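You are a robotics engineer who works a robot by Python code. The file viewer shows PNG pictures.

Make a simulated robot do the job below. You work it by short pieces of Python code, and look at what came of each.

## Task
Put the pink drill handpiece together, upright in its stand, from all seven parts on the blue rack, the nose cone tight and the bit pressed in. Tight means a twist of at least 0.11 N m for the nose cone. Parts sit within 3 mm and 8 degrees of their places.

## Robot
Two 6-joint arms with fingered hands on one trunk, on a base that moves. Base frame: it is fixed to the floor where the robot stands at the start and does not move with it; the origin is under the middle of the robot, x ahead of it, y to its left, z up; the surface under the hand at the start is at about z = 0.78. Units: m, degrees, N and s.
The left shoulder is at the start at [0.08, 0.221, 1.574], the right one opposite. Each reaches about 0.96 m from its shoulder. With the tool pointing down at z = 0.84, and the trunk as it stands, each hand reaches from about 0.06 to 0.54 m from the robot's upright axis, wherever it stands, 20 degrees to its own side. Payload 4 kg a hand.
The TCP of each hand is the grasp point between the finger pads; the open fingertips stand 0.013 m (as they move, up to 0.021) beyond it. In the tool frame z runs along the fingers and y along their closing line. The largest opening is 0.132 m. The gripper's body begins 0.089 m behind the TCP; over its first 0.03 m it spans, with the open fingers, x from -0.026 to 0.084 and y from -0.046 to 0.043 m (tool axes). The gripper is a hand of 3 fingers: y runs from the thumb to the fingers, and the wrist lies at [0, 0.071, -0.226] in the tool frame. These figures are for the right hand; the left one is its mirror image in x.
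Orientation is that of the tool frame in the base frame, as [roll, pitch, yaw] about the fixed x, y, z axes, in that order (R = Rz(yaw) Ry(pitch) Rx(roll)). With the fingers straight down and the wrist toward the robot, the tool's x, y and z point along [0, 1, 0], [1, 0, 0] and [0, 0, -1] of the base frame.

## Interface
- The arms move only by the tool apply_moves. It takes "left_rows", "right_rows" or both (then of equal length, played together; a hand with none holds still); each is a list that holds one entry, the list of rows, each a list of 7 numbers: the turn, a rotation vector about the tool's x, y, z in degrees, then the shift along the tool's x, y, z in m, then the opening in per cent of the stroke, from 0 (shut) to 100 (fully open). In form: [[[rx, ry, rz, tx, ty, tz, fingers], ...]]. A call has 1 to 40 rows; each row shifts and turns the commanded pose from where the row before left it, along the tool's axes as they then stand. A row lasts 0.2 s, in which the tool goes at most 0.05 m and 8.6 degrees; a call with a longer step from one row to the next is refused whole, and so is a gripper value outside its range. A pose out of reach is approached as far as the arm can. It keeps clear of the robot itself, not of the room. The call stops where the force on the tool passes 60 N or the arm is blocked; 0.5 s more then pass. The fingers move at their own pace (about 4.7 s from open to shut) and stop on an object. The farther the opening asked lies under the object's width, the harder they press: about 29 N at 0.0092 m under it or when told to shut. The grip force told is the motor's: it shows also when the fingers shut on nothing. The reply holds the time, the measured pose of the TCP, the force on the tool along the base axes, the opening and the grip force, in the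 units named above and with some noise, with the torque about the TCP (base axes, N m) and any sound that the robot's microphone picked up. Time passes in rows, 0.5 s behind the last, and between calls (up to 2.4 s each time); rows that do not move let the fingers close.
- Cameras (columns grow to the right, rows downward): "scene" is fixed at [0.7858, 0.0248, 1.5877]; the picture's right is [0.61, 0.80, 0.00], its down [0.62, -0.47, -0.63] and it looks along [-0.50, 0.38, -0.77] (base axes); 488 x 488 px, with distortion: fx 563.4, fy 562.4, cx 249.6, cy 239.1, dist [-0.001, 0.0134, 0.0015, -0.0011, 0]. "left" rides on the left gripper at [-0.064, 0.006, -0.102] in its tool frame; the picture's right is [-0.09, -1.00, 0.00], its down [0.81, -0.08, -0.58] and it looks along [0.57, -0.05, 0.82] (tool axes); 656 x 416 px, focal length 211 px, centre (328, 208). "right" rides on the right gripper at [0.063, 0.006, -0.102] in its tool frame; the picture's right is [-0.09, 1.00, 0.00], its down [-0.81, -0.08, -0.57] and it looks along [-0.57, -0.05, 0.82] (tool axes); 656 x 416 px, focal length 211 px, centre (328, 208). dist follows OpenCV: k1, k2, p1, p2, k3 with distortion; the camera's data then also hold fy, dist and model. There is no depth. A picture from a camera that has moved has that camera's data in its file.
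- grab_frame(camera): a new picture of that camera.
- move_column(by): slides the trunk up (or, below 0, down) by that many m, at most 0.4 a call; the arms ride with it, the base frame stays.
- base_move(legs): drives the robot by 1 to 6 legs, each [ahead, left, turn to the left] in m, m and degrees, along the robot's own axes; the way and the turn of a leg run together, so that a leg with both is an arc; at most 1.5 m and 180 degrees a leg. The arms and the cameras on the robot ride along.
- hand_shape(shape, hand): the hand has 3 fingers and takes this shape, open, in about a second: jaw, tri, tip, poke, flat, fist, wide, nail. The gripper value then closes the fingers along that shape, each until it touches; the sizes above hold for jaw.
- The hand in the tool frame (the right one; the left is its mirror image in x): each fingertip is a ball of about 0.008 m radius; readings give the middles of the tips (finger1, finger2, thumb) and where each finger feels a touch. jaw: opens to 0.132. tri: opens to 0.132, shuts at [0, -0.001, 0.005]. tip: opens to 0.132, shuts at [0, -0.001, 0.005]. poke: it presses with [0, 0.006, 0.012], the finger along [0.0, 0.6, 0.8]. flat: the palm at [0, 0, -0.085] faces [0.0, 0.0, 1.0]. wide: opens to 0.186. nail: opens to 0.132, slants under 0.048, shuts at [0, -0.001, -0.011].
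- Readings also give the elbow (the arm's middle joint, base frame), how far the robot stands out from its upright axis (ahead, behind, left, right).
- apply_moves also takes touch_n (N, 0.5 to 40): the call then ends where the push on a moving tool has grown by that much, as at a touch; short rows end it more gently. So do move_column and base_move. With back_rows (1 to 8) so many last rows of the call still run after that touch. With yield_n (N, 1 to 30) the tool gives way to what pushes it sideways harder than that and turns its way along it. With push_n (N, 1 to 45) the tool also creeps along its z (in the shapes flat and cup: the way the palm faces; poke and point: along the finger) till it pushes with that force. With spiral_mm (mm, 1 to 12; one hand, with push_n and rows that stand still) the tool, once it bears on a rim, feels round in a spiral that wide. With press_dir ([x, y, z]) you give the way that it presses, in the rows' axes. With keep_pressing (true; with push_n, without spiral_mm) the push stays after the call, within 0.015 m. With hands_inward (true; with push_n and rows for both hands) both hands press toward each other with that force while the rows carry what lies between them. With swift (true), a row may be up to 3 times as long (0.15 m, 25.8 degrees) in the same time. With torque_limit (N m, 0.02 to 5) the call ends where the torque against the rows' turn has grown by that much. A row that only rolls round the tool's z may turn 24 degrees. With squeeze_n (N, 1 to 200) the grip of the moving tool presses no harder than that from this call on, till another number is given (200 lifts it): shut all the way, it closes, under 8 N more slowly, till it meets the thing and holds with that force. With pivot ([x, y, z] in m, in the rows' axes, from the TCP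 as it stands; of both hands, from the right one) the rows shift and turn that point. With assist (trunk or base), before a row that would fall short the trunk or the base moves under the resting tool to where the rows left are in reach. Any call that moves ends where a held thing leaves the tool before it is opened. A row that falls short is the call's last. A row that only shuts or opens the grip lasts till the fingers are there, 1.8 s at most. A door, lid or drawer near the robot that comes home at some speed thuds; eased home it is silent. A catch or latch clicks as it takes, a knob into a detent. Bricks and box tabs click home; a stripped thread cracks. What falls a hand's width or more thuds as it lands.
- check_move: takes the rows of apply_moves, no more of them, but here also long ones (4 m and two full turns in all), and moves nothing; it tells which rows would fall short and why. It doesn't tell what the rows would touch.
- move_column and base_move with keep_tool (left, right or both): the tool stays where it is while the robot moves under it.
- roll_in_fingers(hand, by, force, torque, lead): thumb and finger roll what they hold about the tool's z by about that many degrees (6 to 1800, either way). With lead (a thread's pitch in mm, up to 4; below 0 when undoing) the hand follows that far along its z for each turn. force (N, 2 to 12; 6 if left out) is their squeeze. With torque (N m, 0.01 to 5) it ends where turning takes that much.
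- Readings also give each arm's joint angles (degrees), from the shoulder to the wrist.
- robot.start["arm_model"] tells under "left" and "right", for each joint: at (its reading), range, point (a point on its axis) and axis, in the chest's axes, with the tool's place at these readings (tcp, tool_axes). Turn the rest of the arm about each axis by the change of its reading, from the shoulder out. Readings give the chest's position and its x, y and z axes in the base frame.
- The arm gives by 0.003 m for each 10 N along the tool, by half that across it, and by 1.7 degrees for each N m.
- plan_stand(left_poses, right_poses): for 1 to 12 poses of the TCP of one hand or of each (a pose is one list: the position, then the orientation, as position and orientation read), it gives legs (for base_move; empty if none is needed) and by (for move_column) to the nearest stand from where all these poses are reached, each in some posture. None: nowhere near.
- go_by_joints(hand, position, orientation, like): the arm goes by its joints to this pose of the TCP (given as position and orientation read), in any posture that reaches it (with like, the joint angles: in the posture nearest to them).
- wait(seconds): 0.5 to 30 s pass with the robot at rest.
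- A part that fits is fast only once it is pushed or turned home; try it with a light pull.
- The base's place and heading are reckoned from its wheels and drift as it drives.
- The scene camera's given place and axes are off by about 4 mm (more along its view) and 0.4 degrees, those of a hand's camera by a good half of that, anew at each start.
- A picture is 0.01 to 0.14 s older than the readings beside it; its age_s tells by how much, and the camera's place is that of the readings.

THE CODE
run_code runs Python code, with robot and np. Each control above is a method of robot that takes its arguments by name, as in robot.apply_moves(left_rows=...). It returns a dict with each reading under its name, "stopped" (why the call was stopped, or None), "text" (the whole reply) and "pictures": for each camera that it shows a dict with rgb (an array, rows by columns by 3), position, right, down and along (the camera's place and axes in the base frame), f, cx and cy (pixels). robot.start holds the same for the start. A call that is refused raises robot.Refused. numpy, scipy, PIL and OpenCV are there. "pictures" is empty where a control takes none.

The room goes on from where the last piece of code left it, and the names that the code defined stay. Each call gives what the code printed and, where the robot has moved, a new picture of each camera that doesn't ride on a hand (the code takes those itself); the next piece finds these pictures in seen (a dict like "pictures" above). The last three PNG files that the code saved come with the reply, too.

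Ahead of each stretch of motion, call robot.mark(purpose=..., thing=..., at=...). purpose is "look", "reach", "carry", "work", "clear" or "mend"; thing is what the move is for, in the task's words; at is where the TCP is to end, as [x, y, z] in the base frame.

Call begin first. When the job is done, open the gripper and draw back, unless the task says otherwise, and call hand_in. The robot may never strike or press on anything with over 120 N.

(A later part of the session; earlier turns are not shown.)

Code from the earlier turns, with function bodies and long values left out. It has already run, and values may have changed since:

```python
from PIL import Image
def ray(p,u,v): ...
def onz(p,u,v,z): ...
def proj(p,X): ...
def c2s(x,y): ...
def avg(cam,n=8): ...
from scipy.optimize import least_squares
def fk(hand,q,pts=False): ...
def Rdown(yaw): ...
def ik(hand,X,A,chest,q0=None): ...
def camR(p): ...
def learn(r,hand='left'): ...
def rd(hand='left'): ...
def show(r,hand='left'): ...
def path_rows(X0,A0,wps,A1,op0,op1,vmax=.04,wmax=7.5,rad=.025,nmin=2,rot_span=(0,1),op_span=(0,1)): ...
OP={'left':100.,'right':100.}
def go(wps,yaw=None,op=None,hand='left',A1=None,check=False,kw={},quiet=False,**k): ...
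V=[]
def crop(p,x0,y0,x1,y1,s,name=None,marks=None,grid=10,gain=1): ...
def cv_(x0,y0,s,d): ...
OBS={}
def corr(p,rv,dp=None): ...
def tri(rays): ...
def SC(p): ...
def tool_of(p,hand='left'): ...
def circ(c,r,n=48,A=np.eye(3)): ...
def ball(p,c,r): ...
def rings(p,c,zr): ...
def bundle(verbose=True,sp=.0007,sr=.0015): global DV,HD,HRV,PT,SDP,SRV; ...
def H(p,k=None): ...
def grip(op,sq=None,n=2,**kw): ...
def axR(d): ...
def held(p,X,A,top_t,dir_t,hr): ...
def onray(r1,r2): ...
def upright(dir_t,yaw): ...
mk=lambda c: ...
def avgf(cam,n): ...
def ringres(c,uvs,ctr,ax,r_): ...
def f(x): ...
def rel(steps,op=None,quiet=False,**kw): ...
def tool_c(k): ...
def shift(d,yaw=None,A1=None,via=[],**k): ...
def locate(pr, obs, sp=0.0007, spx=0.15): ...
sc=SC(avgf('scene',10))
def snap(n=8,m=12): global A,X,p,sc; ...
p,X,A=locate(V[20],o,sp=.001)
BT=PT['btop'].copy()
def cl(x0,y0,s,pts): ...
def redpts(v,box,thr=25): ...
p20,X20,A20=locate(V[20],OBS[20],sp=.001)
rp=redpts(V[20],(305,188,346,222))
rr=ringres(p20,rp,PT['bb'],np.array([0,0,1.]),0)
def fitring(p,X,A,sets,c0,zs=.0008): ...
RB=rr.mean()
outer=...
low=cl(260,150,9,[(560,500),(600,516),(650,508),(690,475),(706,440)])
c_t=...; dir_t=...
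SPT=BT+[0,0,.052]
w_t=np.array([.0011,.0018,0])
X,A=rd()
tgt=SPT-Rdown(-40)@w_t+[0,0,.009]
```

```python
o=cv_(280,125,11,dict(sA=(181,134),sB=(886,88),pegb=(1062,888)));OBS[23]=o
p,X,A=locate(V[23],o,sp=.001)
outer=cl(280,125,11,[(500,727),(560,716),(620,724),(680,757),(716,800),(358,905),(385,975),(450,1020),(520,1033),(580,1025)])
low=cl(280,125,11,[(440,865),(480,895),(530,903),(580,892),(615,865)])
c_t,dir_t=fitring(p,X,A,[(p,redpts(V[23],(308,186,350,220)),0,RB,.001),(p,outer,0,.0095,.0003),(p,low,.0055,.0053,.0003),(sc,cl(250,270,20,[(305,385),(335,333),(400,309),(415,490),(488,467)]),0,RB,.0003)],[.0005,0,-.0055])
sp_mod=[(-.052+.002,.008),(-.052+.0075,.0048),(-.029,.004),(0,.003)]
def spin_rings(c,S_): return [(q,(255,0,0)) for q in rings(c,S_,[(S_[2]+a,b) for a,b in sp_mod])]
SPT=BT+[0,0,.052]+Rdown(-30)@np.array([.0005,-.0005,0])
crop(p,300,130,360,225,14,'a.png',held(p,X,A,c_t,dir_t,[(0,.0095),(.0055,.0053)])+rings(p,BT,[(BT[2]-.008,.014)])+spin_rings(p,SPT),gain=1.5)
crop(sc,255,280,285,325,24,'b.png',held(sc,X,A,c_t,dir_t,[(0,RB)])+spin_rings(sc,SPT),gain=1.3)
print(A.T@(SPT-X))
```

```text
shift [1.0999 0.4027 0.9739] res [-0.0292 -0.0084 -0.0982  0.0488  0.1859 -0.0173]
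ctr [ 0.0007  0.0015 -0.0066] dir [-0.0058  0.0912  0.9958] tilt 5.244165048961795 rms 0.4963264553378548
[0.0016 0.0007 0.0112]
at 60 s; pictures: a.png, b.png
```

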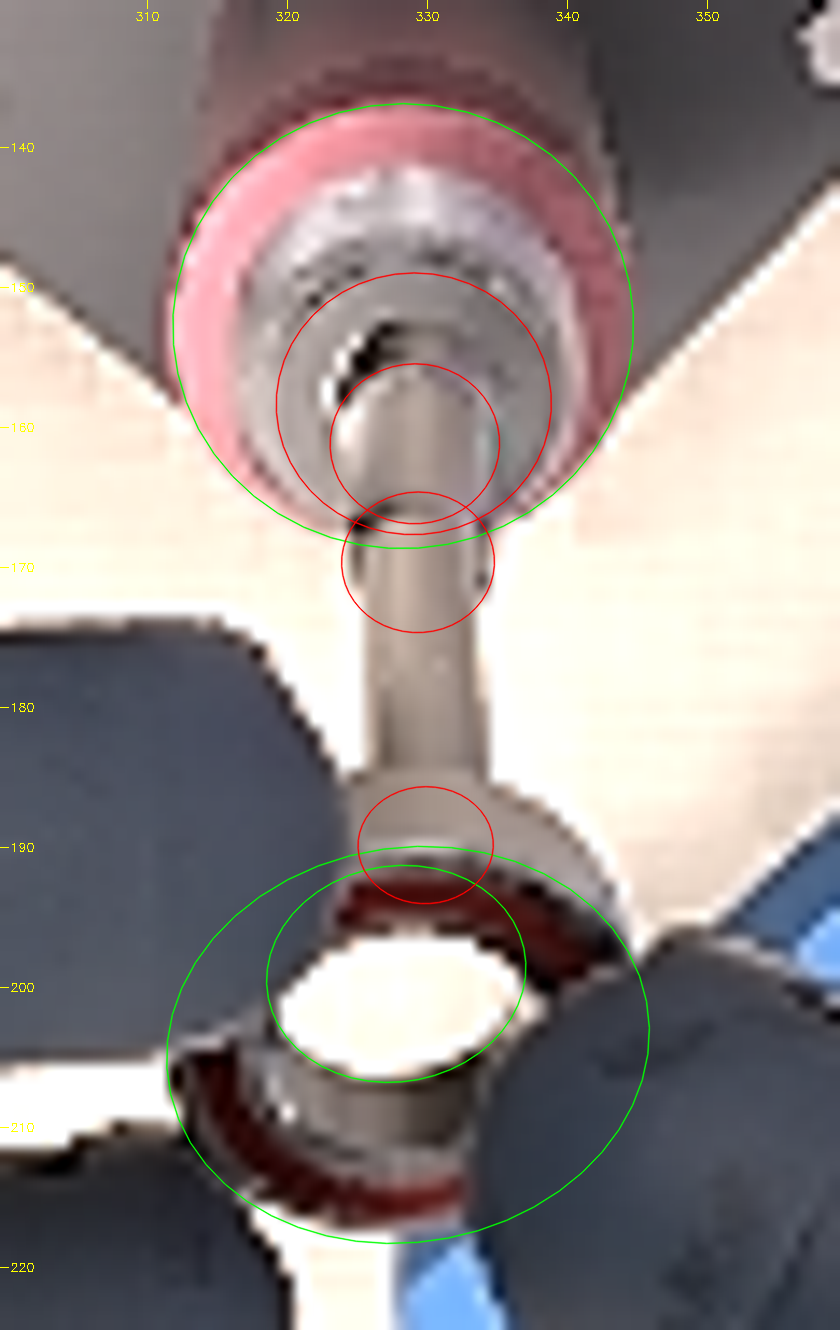

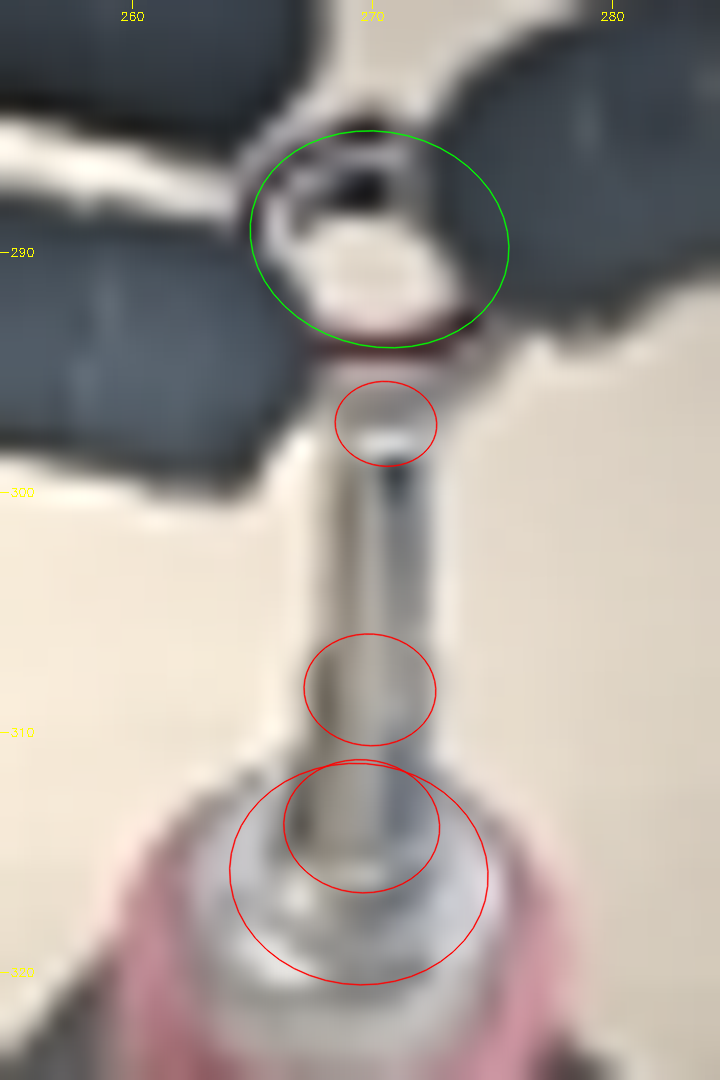

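```python
e=A.T@(SPT-X)-np.array([.0007,.0026,0]); d=A@np.array([e[0],e[1],0])
r=rel([[d[0]/2,d[1]/2,-.002]]*2+[[0,0,-.003]]*4+[[0,0,-.004]]*4,touch_n=2)
snap()
crop(p,280,140,385,255,10,'a.png',held(p,X,A,c_t,dir_t,[(0,.0095)])+rings(p,BT,[(BT[2]-.008,.014)])+spin_rings(p,SPT)[3:]+mk(p)[:2],gain=1.6)
crop(sc,250,280,295,330,20,'b.png',[(proj(sc,SPT),(255,0,0))],gain=1.4);
```

```text
t 62.9 stop: None
  position [0.454, 0.3239, 0.8981]; orientation [-179.6, 0.2, -40.0]; force [-0.1, 0.4, -0.8]; moment [-0.01, 0.0, 0.03]; opening 0.0056; grip_force 5.6; shape nail; fingertips [[-0.0121, 0.0111, -0.0102], [0.0119, 0.0109, -0.0099], [0.0, -0.0116, -0.0124]]; touch [[-0.0064, 0.0062, -0.0039], [0.0066, 0.0061, -0.0029], [-0.0008, -0.0082, -0.0033]]; joint angles [8.2, -7.9, 0.0, 108.8, -27.3, -70.6, -136.1]; joints allow a turn about the tool's z of [20.0, -70.0]
  # chest position: [0.0038, 0.0011, 1.4738]
view 24 [0.4546 0.3222 0.8993]
at 63 s; pictures: scene, a.png, b.png
```

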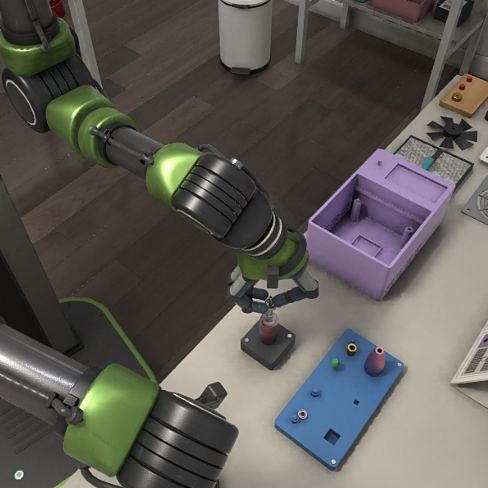

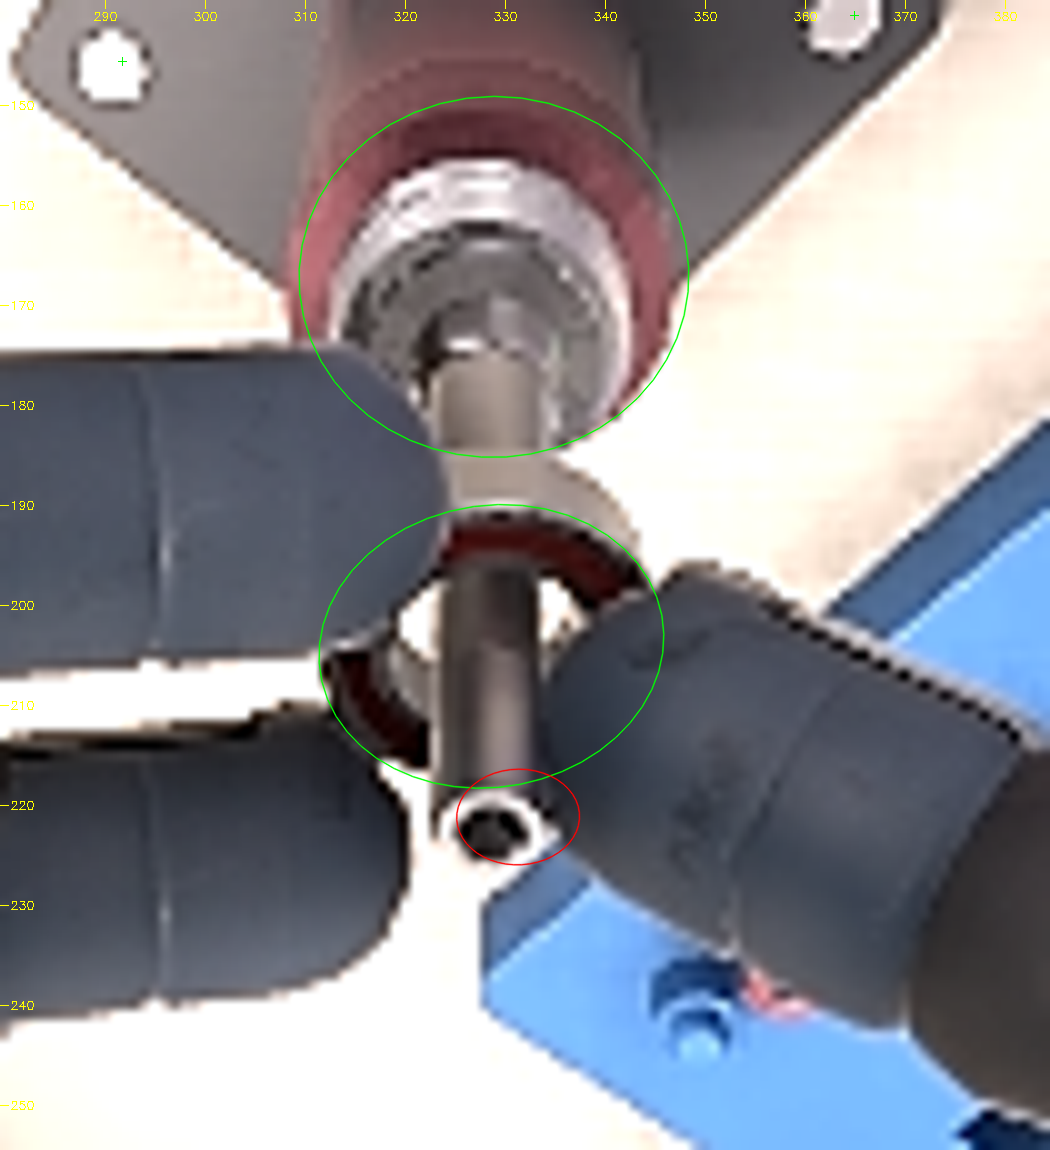

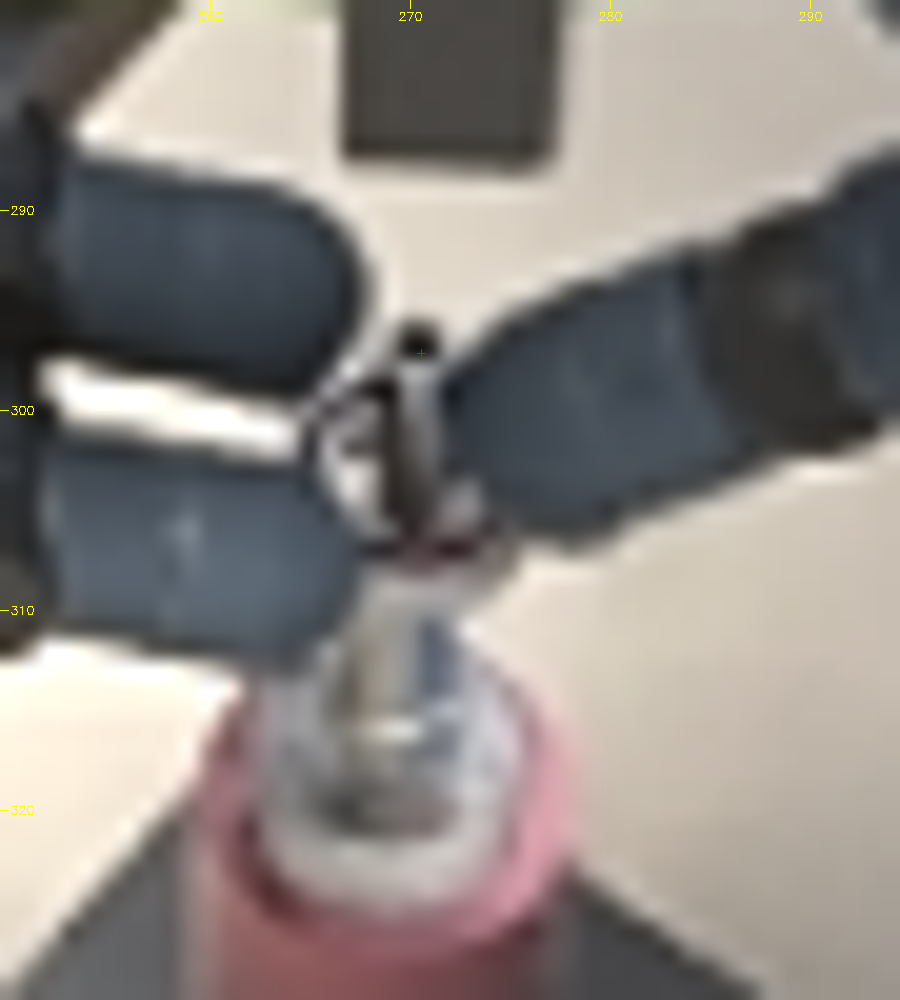

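```python
d=A@np.array([0,-.0005,0])
r=rel([[d[0],d[1],-.003]]+[[0,0,-.003]]*4+[[0,0,-.002]]*8,touch_n=2.5)
snap()
crop(p,280,150,385,280,9,'a.png',held(p,X,A,c_t,dir_t,[(0,.0095)])+rings(p,BT,[(BT[2]-.008,.014)])+spin_rings(p,SPT)[3:]+mk(p)[:2],gain=1.6)
crop(sc,250,285,295,335,20,'b.png',[(proj(sc,SPT),(255,0,0))]+rings(sc,SPT,[(.8766,RB)]),gain=1.4);
```

```text
t 66.0 stop: stopped in row 13 (left hand): the force on the tool changed by as much as was asked; the commanded pose now lies on the row's line, as far along as the tool got
  position [0.456, 0.3254, 0.8708]; orientation [-179.6, 0.2, -40.0]; force [-0.9, -0.5, -0.5]; moment [0.01, 0.04, -0.02]; opening 0.0065; grip_force 4.6; shape nail; fingertips [[-0.0127, 0.0122, -0.0109], [0.0115, 0.0122, -0.0094], [-0.0002, -0.0099, -0.0127]]; touch [[-0.0064, 0.007, -0.003], [0.007, 0.0071, -0.0029], [-0.0008, -0.0076, -0.0037]]; joint angles [8.3, -7.9, 0.0, 104.2, -28.1, -66.5, -134.0]; joints allow a turn about the tool's z of [30.0, -80.0]
  # chest position: [0.0039, 0.0012, 1.4738]
  # stopped in row 13 (left hand): the force on the tool changed by as much as was asked; the commanded pose now lies on the row's line, as far along as the tool got
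view 25 [0.4569 0.3244 0.8719]
at 66 s; pictures: scene, a.png, b.png
```

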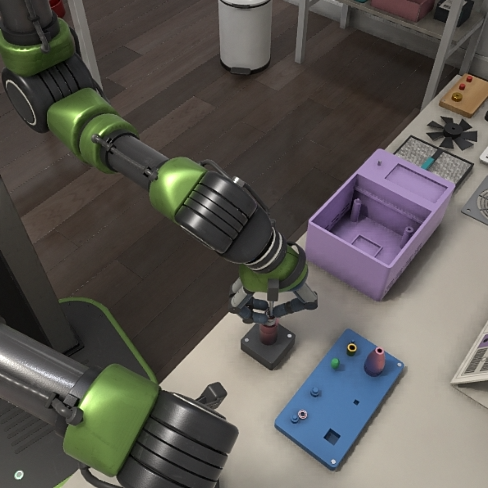

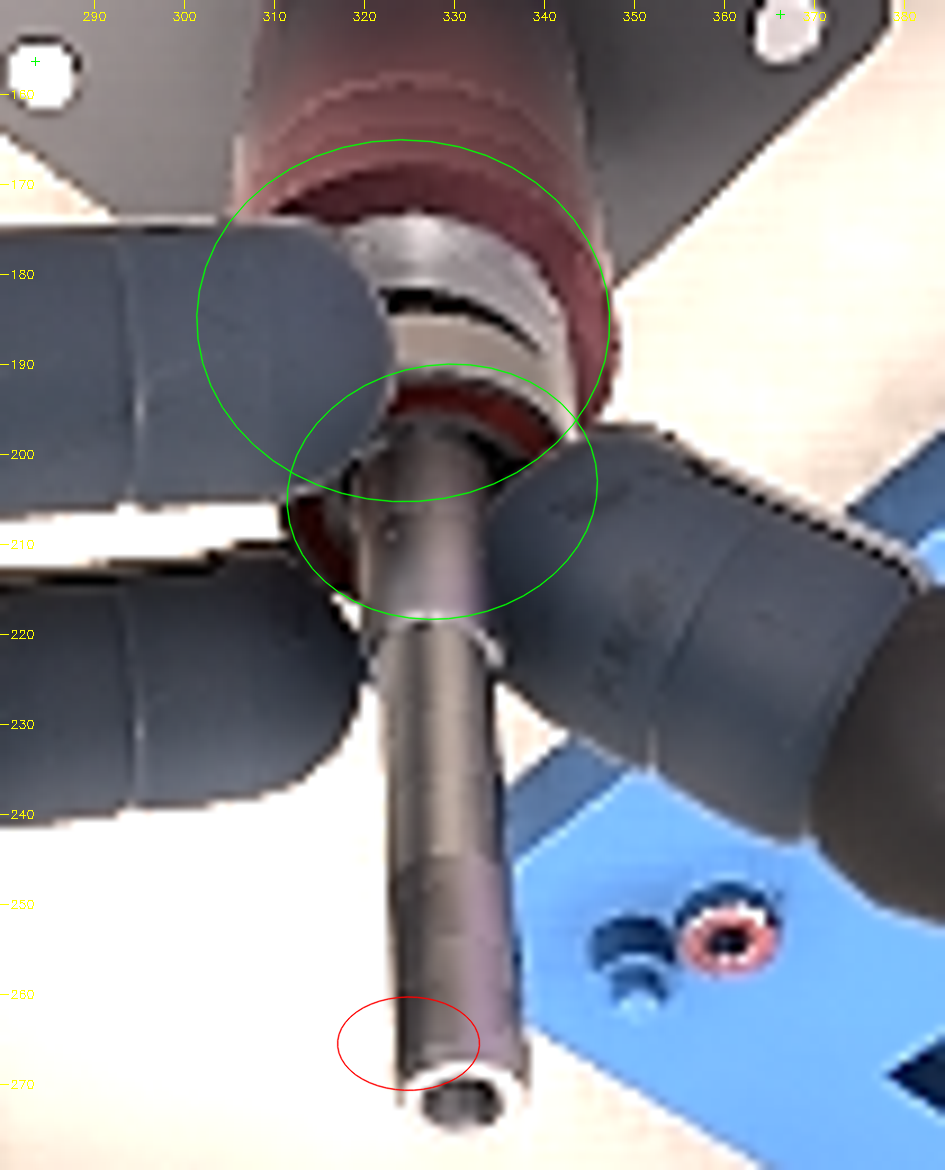

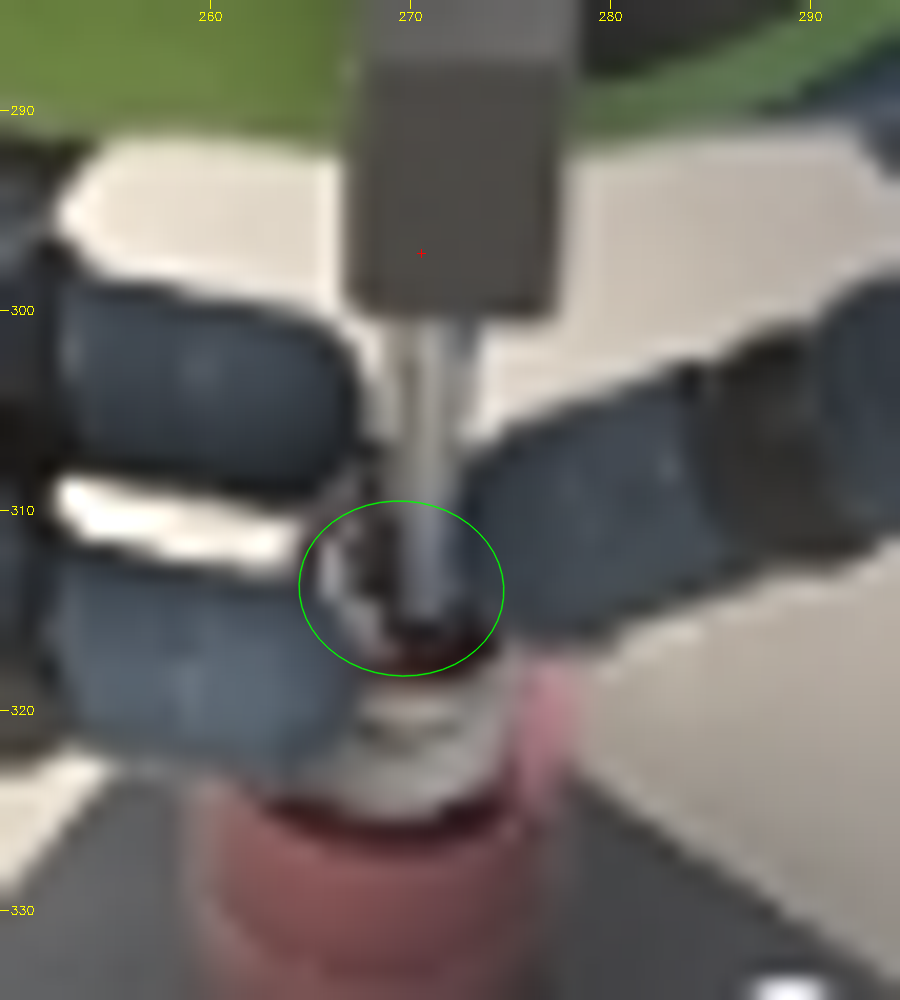

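```python
robot.mark(purpose='clear',thing='large bearing',at=[.462,.328,.945])
r=grip(22,n=1)
X,A=rd()
r=go([X+[0,0,.062],(.462,.328,.945)],yaw=-36,vmax=.02,rad=.008)
snap()
bm=[(.8766,.0095),(.8711,.0095)]
crop(p,275,115,365,200,14,'a.png',rings(p,BT,[(BT[2]-.008,.014)])+mk(p)[:2],gain=1.4)
Image.fromarray(np.hstack([crop(sc,252,288,287,332,20,None,m_,gain=1.2) for m_ in ([],[(proj(sc,BT+[0,0,.052]),(255,0,0))]+rings(sc,BT,[(.8766,RB)]))])).save('b.png')
```

```text
t 67.4 stop: None
  position [0.4561, 0.3254, 0.8709]; orientation [-179.6, 0.1, -40.0]; force [0.7, -0.4, 0.0]; mean force [0.01, 0.05, 0.26]; moment [0.0, -0.01, -0.01]; opening 0.0284; grip_force 0.1; shape nail; fingertips [[-0.0123, 0.0224, -0.0102], [0.0124, 0.0234, -0.0111], [0.0002, -0.0231, -0.0125]]; joint angles [8.3, -7.9, 0.0, 104.2, -28.0, -66.5, -134.0]; joints allow a turn about the tool's z of [30.0, -80.0]
  # chest position: [0.0038, 0.0011, 1.4738]
t 69.1 stop: None
  position [0.4602, 0.328, 0.9433]; orientation [179.8, 0.3, -35.9]; force [0.1, -0.3, -0.2]; moment [-0.01, 0.0, 0.0]; opening 0.0292; grip_force 0.1; shape nail; fingertips [[-0.0126, 0.0224, -0.0108], [0.0124, 0.0234, -0.0111], [0.0003, -0.0235, -0.0122]]; joint angles [8.3, -5.1, 0.0, 114.0, -27.9, -79.9, -136.6]; joints allow a turn about the tool's z of [30.0, -60.0]
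  # chest position: [0.0042, 0.0012, 1.4738]
view 26 [0.4597 0.3279 0.9439]
at 69 s; pictures: scene, a.png, b.png
```

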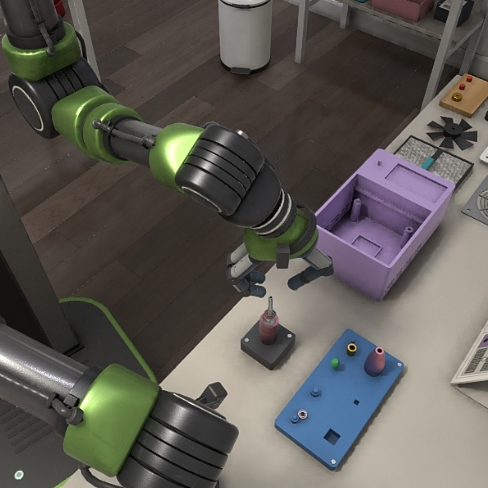

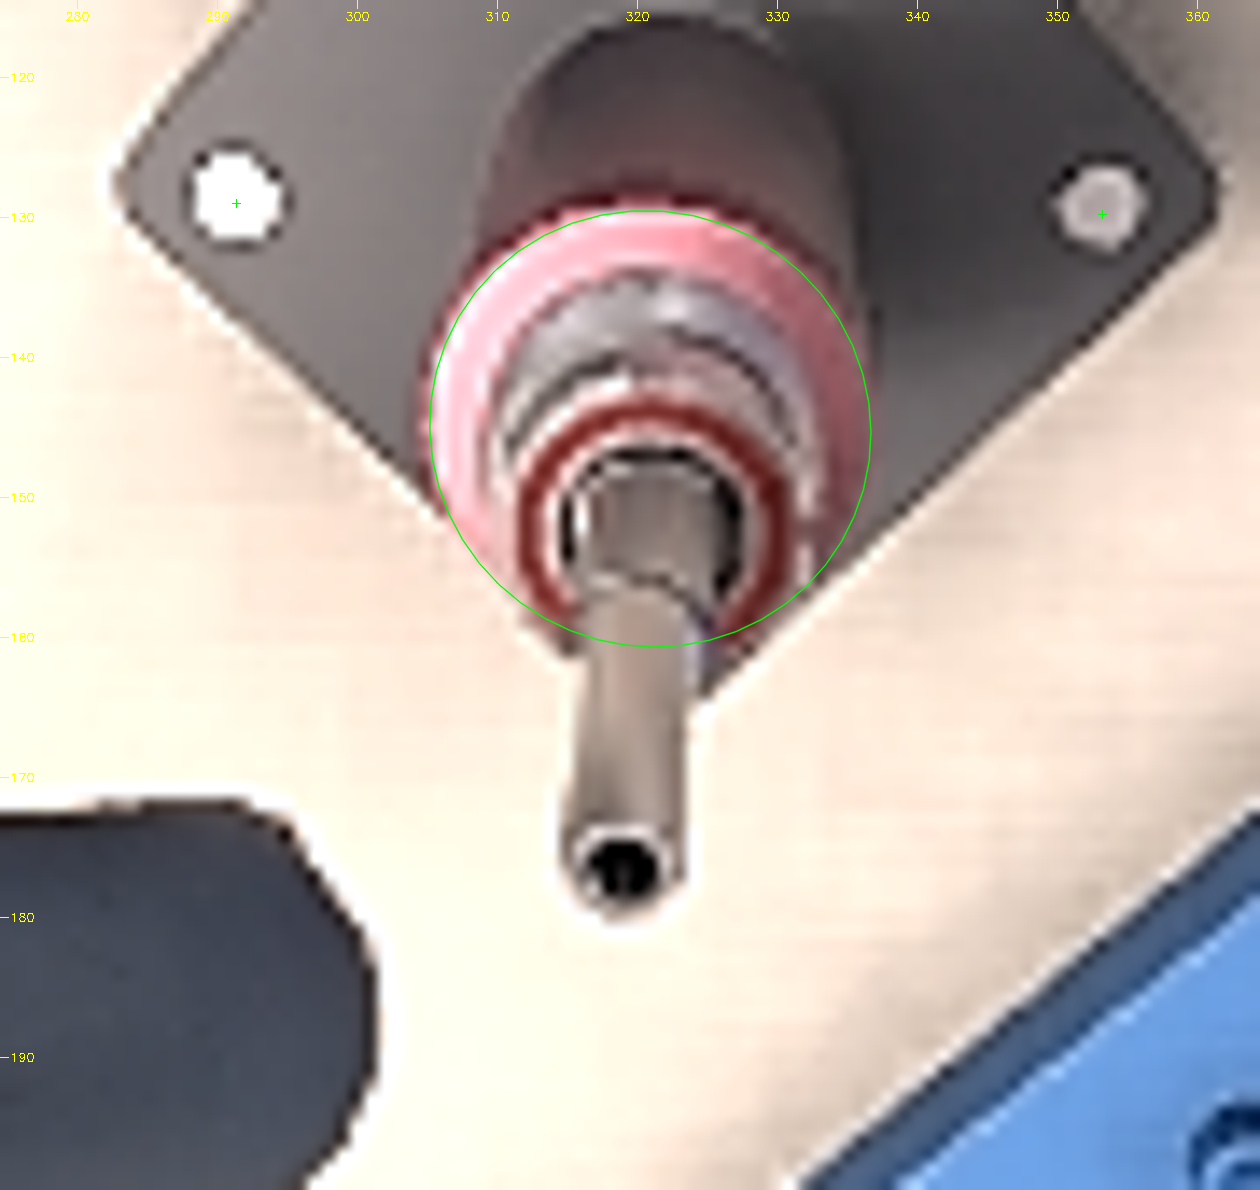

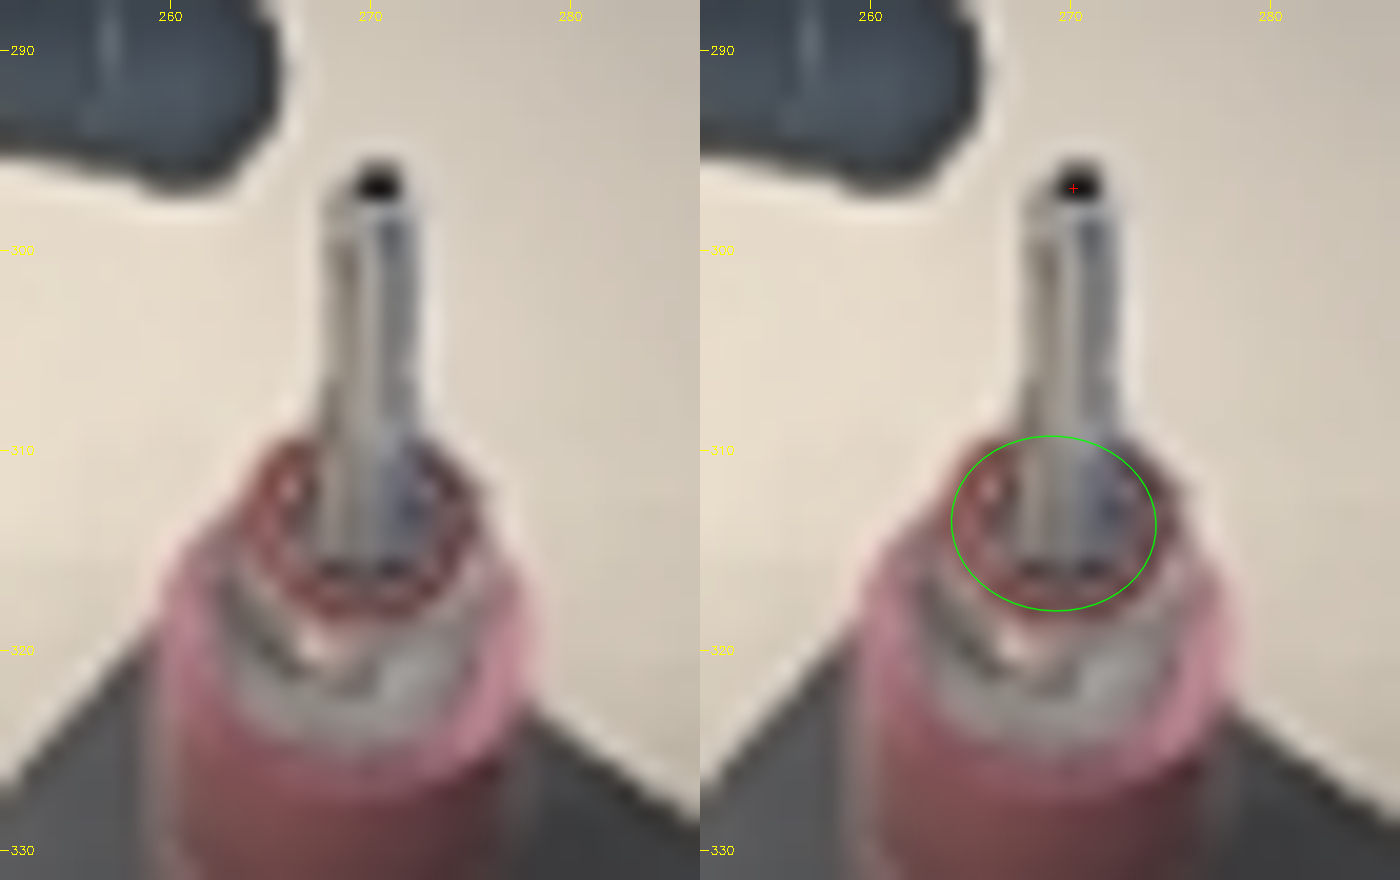

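```python
o=cv_(275,115,14,dict(sA=(238,197),sB=(1102,208)));OBS[26]=o
p,X,A=locate(V[26],o,sp=.001)
h=cv_(275,115,14,dict(b=(652,535),t=(623,870)))
print('bearing',tri([ray(p,*h['b']),ray(sc,269.6,313.5)])-BT); SPT=tri([ray(p,*h['t']),ray(sc,270.4,296.7)]);print('spindle top',SPT-BT)
g=PT['sleeve']-Rdown(-33)@np.array([.0007,.003,0])
robot.mark(purpose='reach',thing='spacer sleeve',at=[g[0],g[1],.812])
r=robot.hand_shape(shape='tip',hand='left'); OP['left']=100
r=go([(g[0]-.012,g[1]-.01,.905),(g[0],g[1],.838)],yaw=-33,op=12,vmax=.01,op_span=(0,.65),rad=.04)
snap()
tips=np.array(r['left_fingertips'])
crop(p,230,110,420,270,7,'a.png',rings(p,PT['sleeve'],[(.812,.007),(.7965,.007)]),gain=1.6)
crop(sc,310,305,400,395,12,'b.png',gain=1.4);
```

```text
shift [ 0.248  -0.2219  0.5722] res [-0.0432  0.0052  0.0416  0.0095]
bearing [0.0008 0.0001 0.0089]
spindle top [0.0005 0.0001 0.0531]
t 74.5 stop: None
  position [0.5507, 0.4152, 0.8384]; orientation [179.8, -0.3, -33.1]; force [0.3, -0.2, 0.0]; moment [0.02, 0.0, 0.03]; opening 0.0166; grip_force 0.1; shape tip; fingertips [[-0.0115, 0.0156, 0.0061], [0.0122, 0.0165, 0.0045], [0.0008, -0.0175, 0.0039]]; joint angles [17.5, 10.8, 0.0, 77.7, -28.3, -58.7, -132.0]; joints allow a turn about the tool's z of [30.0, -320.0]
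  # chest position: [0.0044, 0.0015, 1.4732]
  # heard: thud
view 27 [0.5499 0.4142 0.8381]
at 74 s; pictures: scene, a.png, b.png
```

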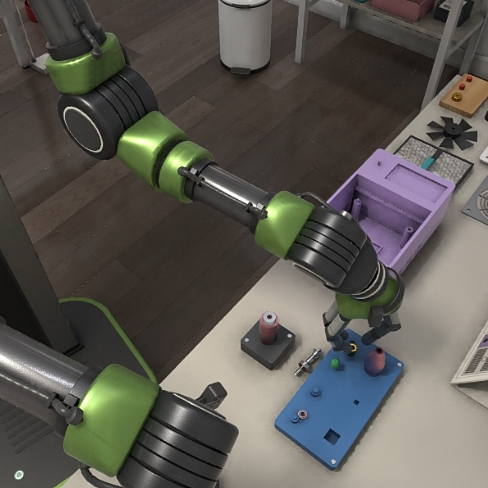

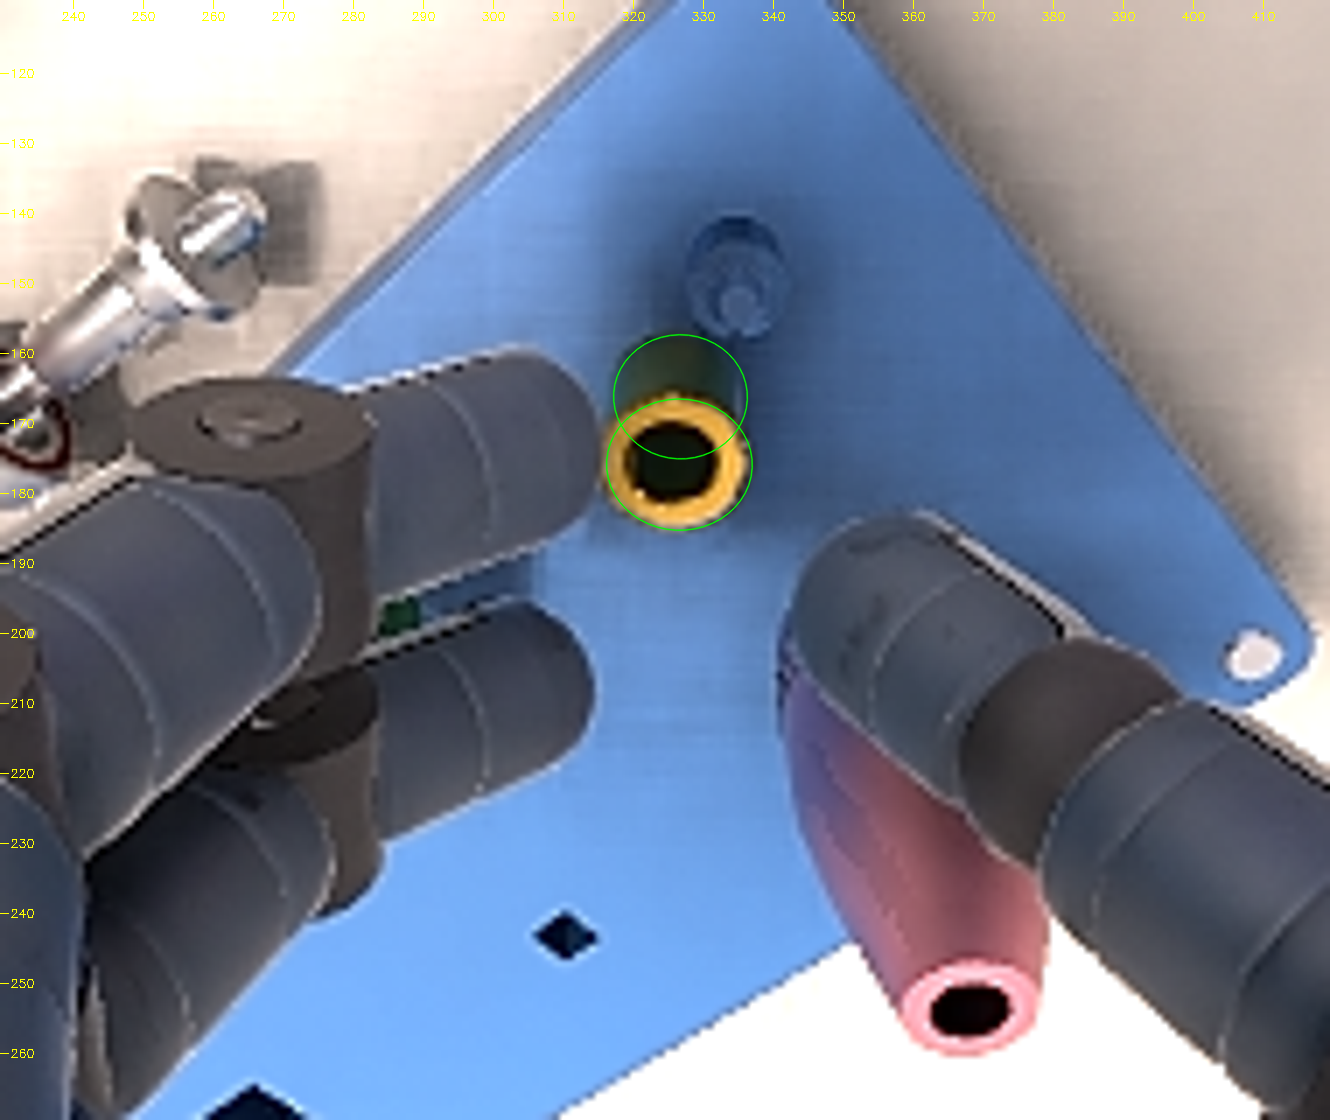

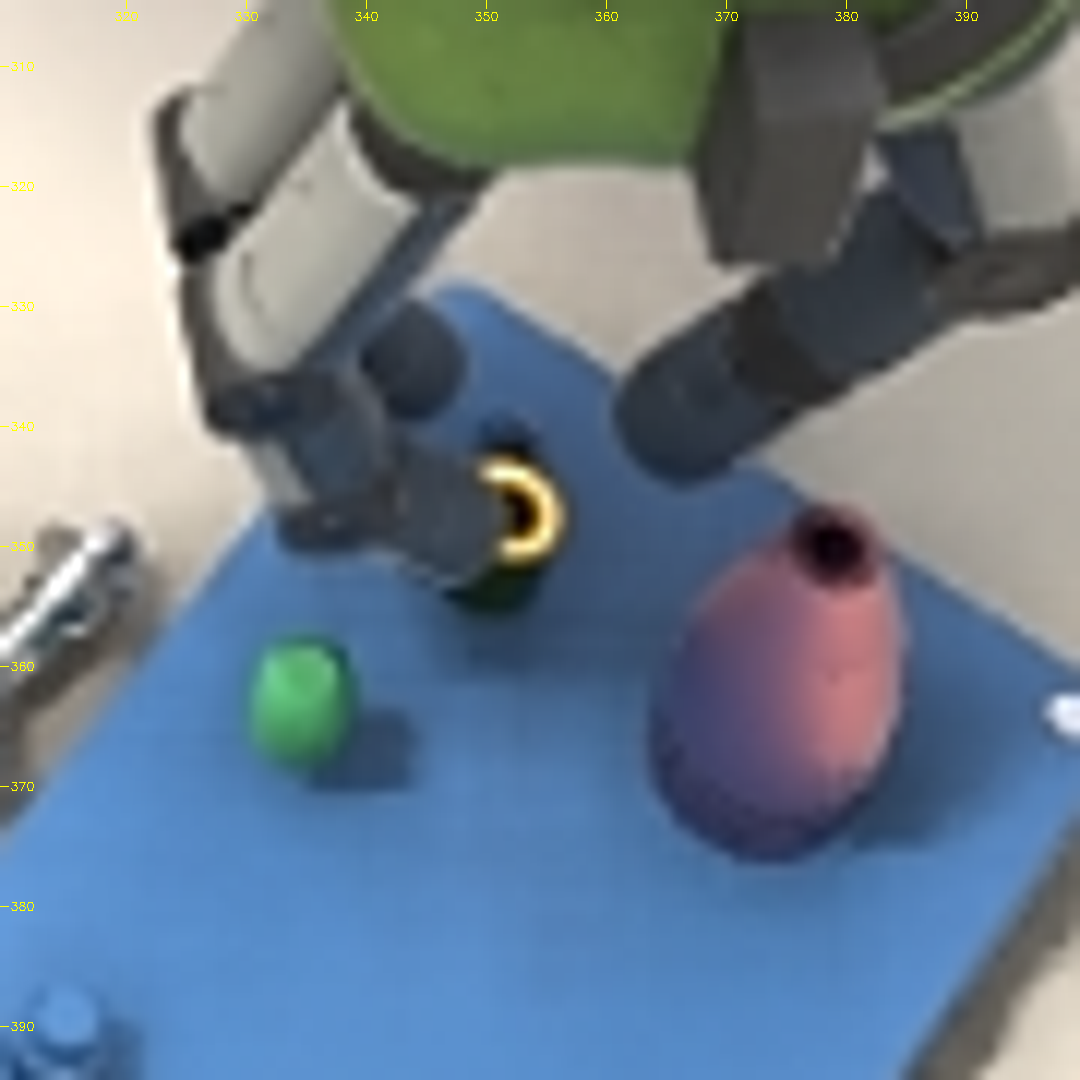

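```python
Image.fromarray(V[27]['rgb'].astype(np.uint8)).resize((1640,1040),Image.LANCZOS).save('c.png')
crop(p,170,115,300,225,10,'a.png',gain=1.0)
sc=SC(avgf('scene',24))
crop(sc,280,335,340,395,18,'b.png',gain=1.0);
```

```text
at 74 s; pictures: c.png, a.png, b.png
```

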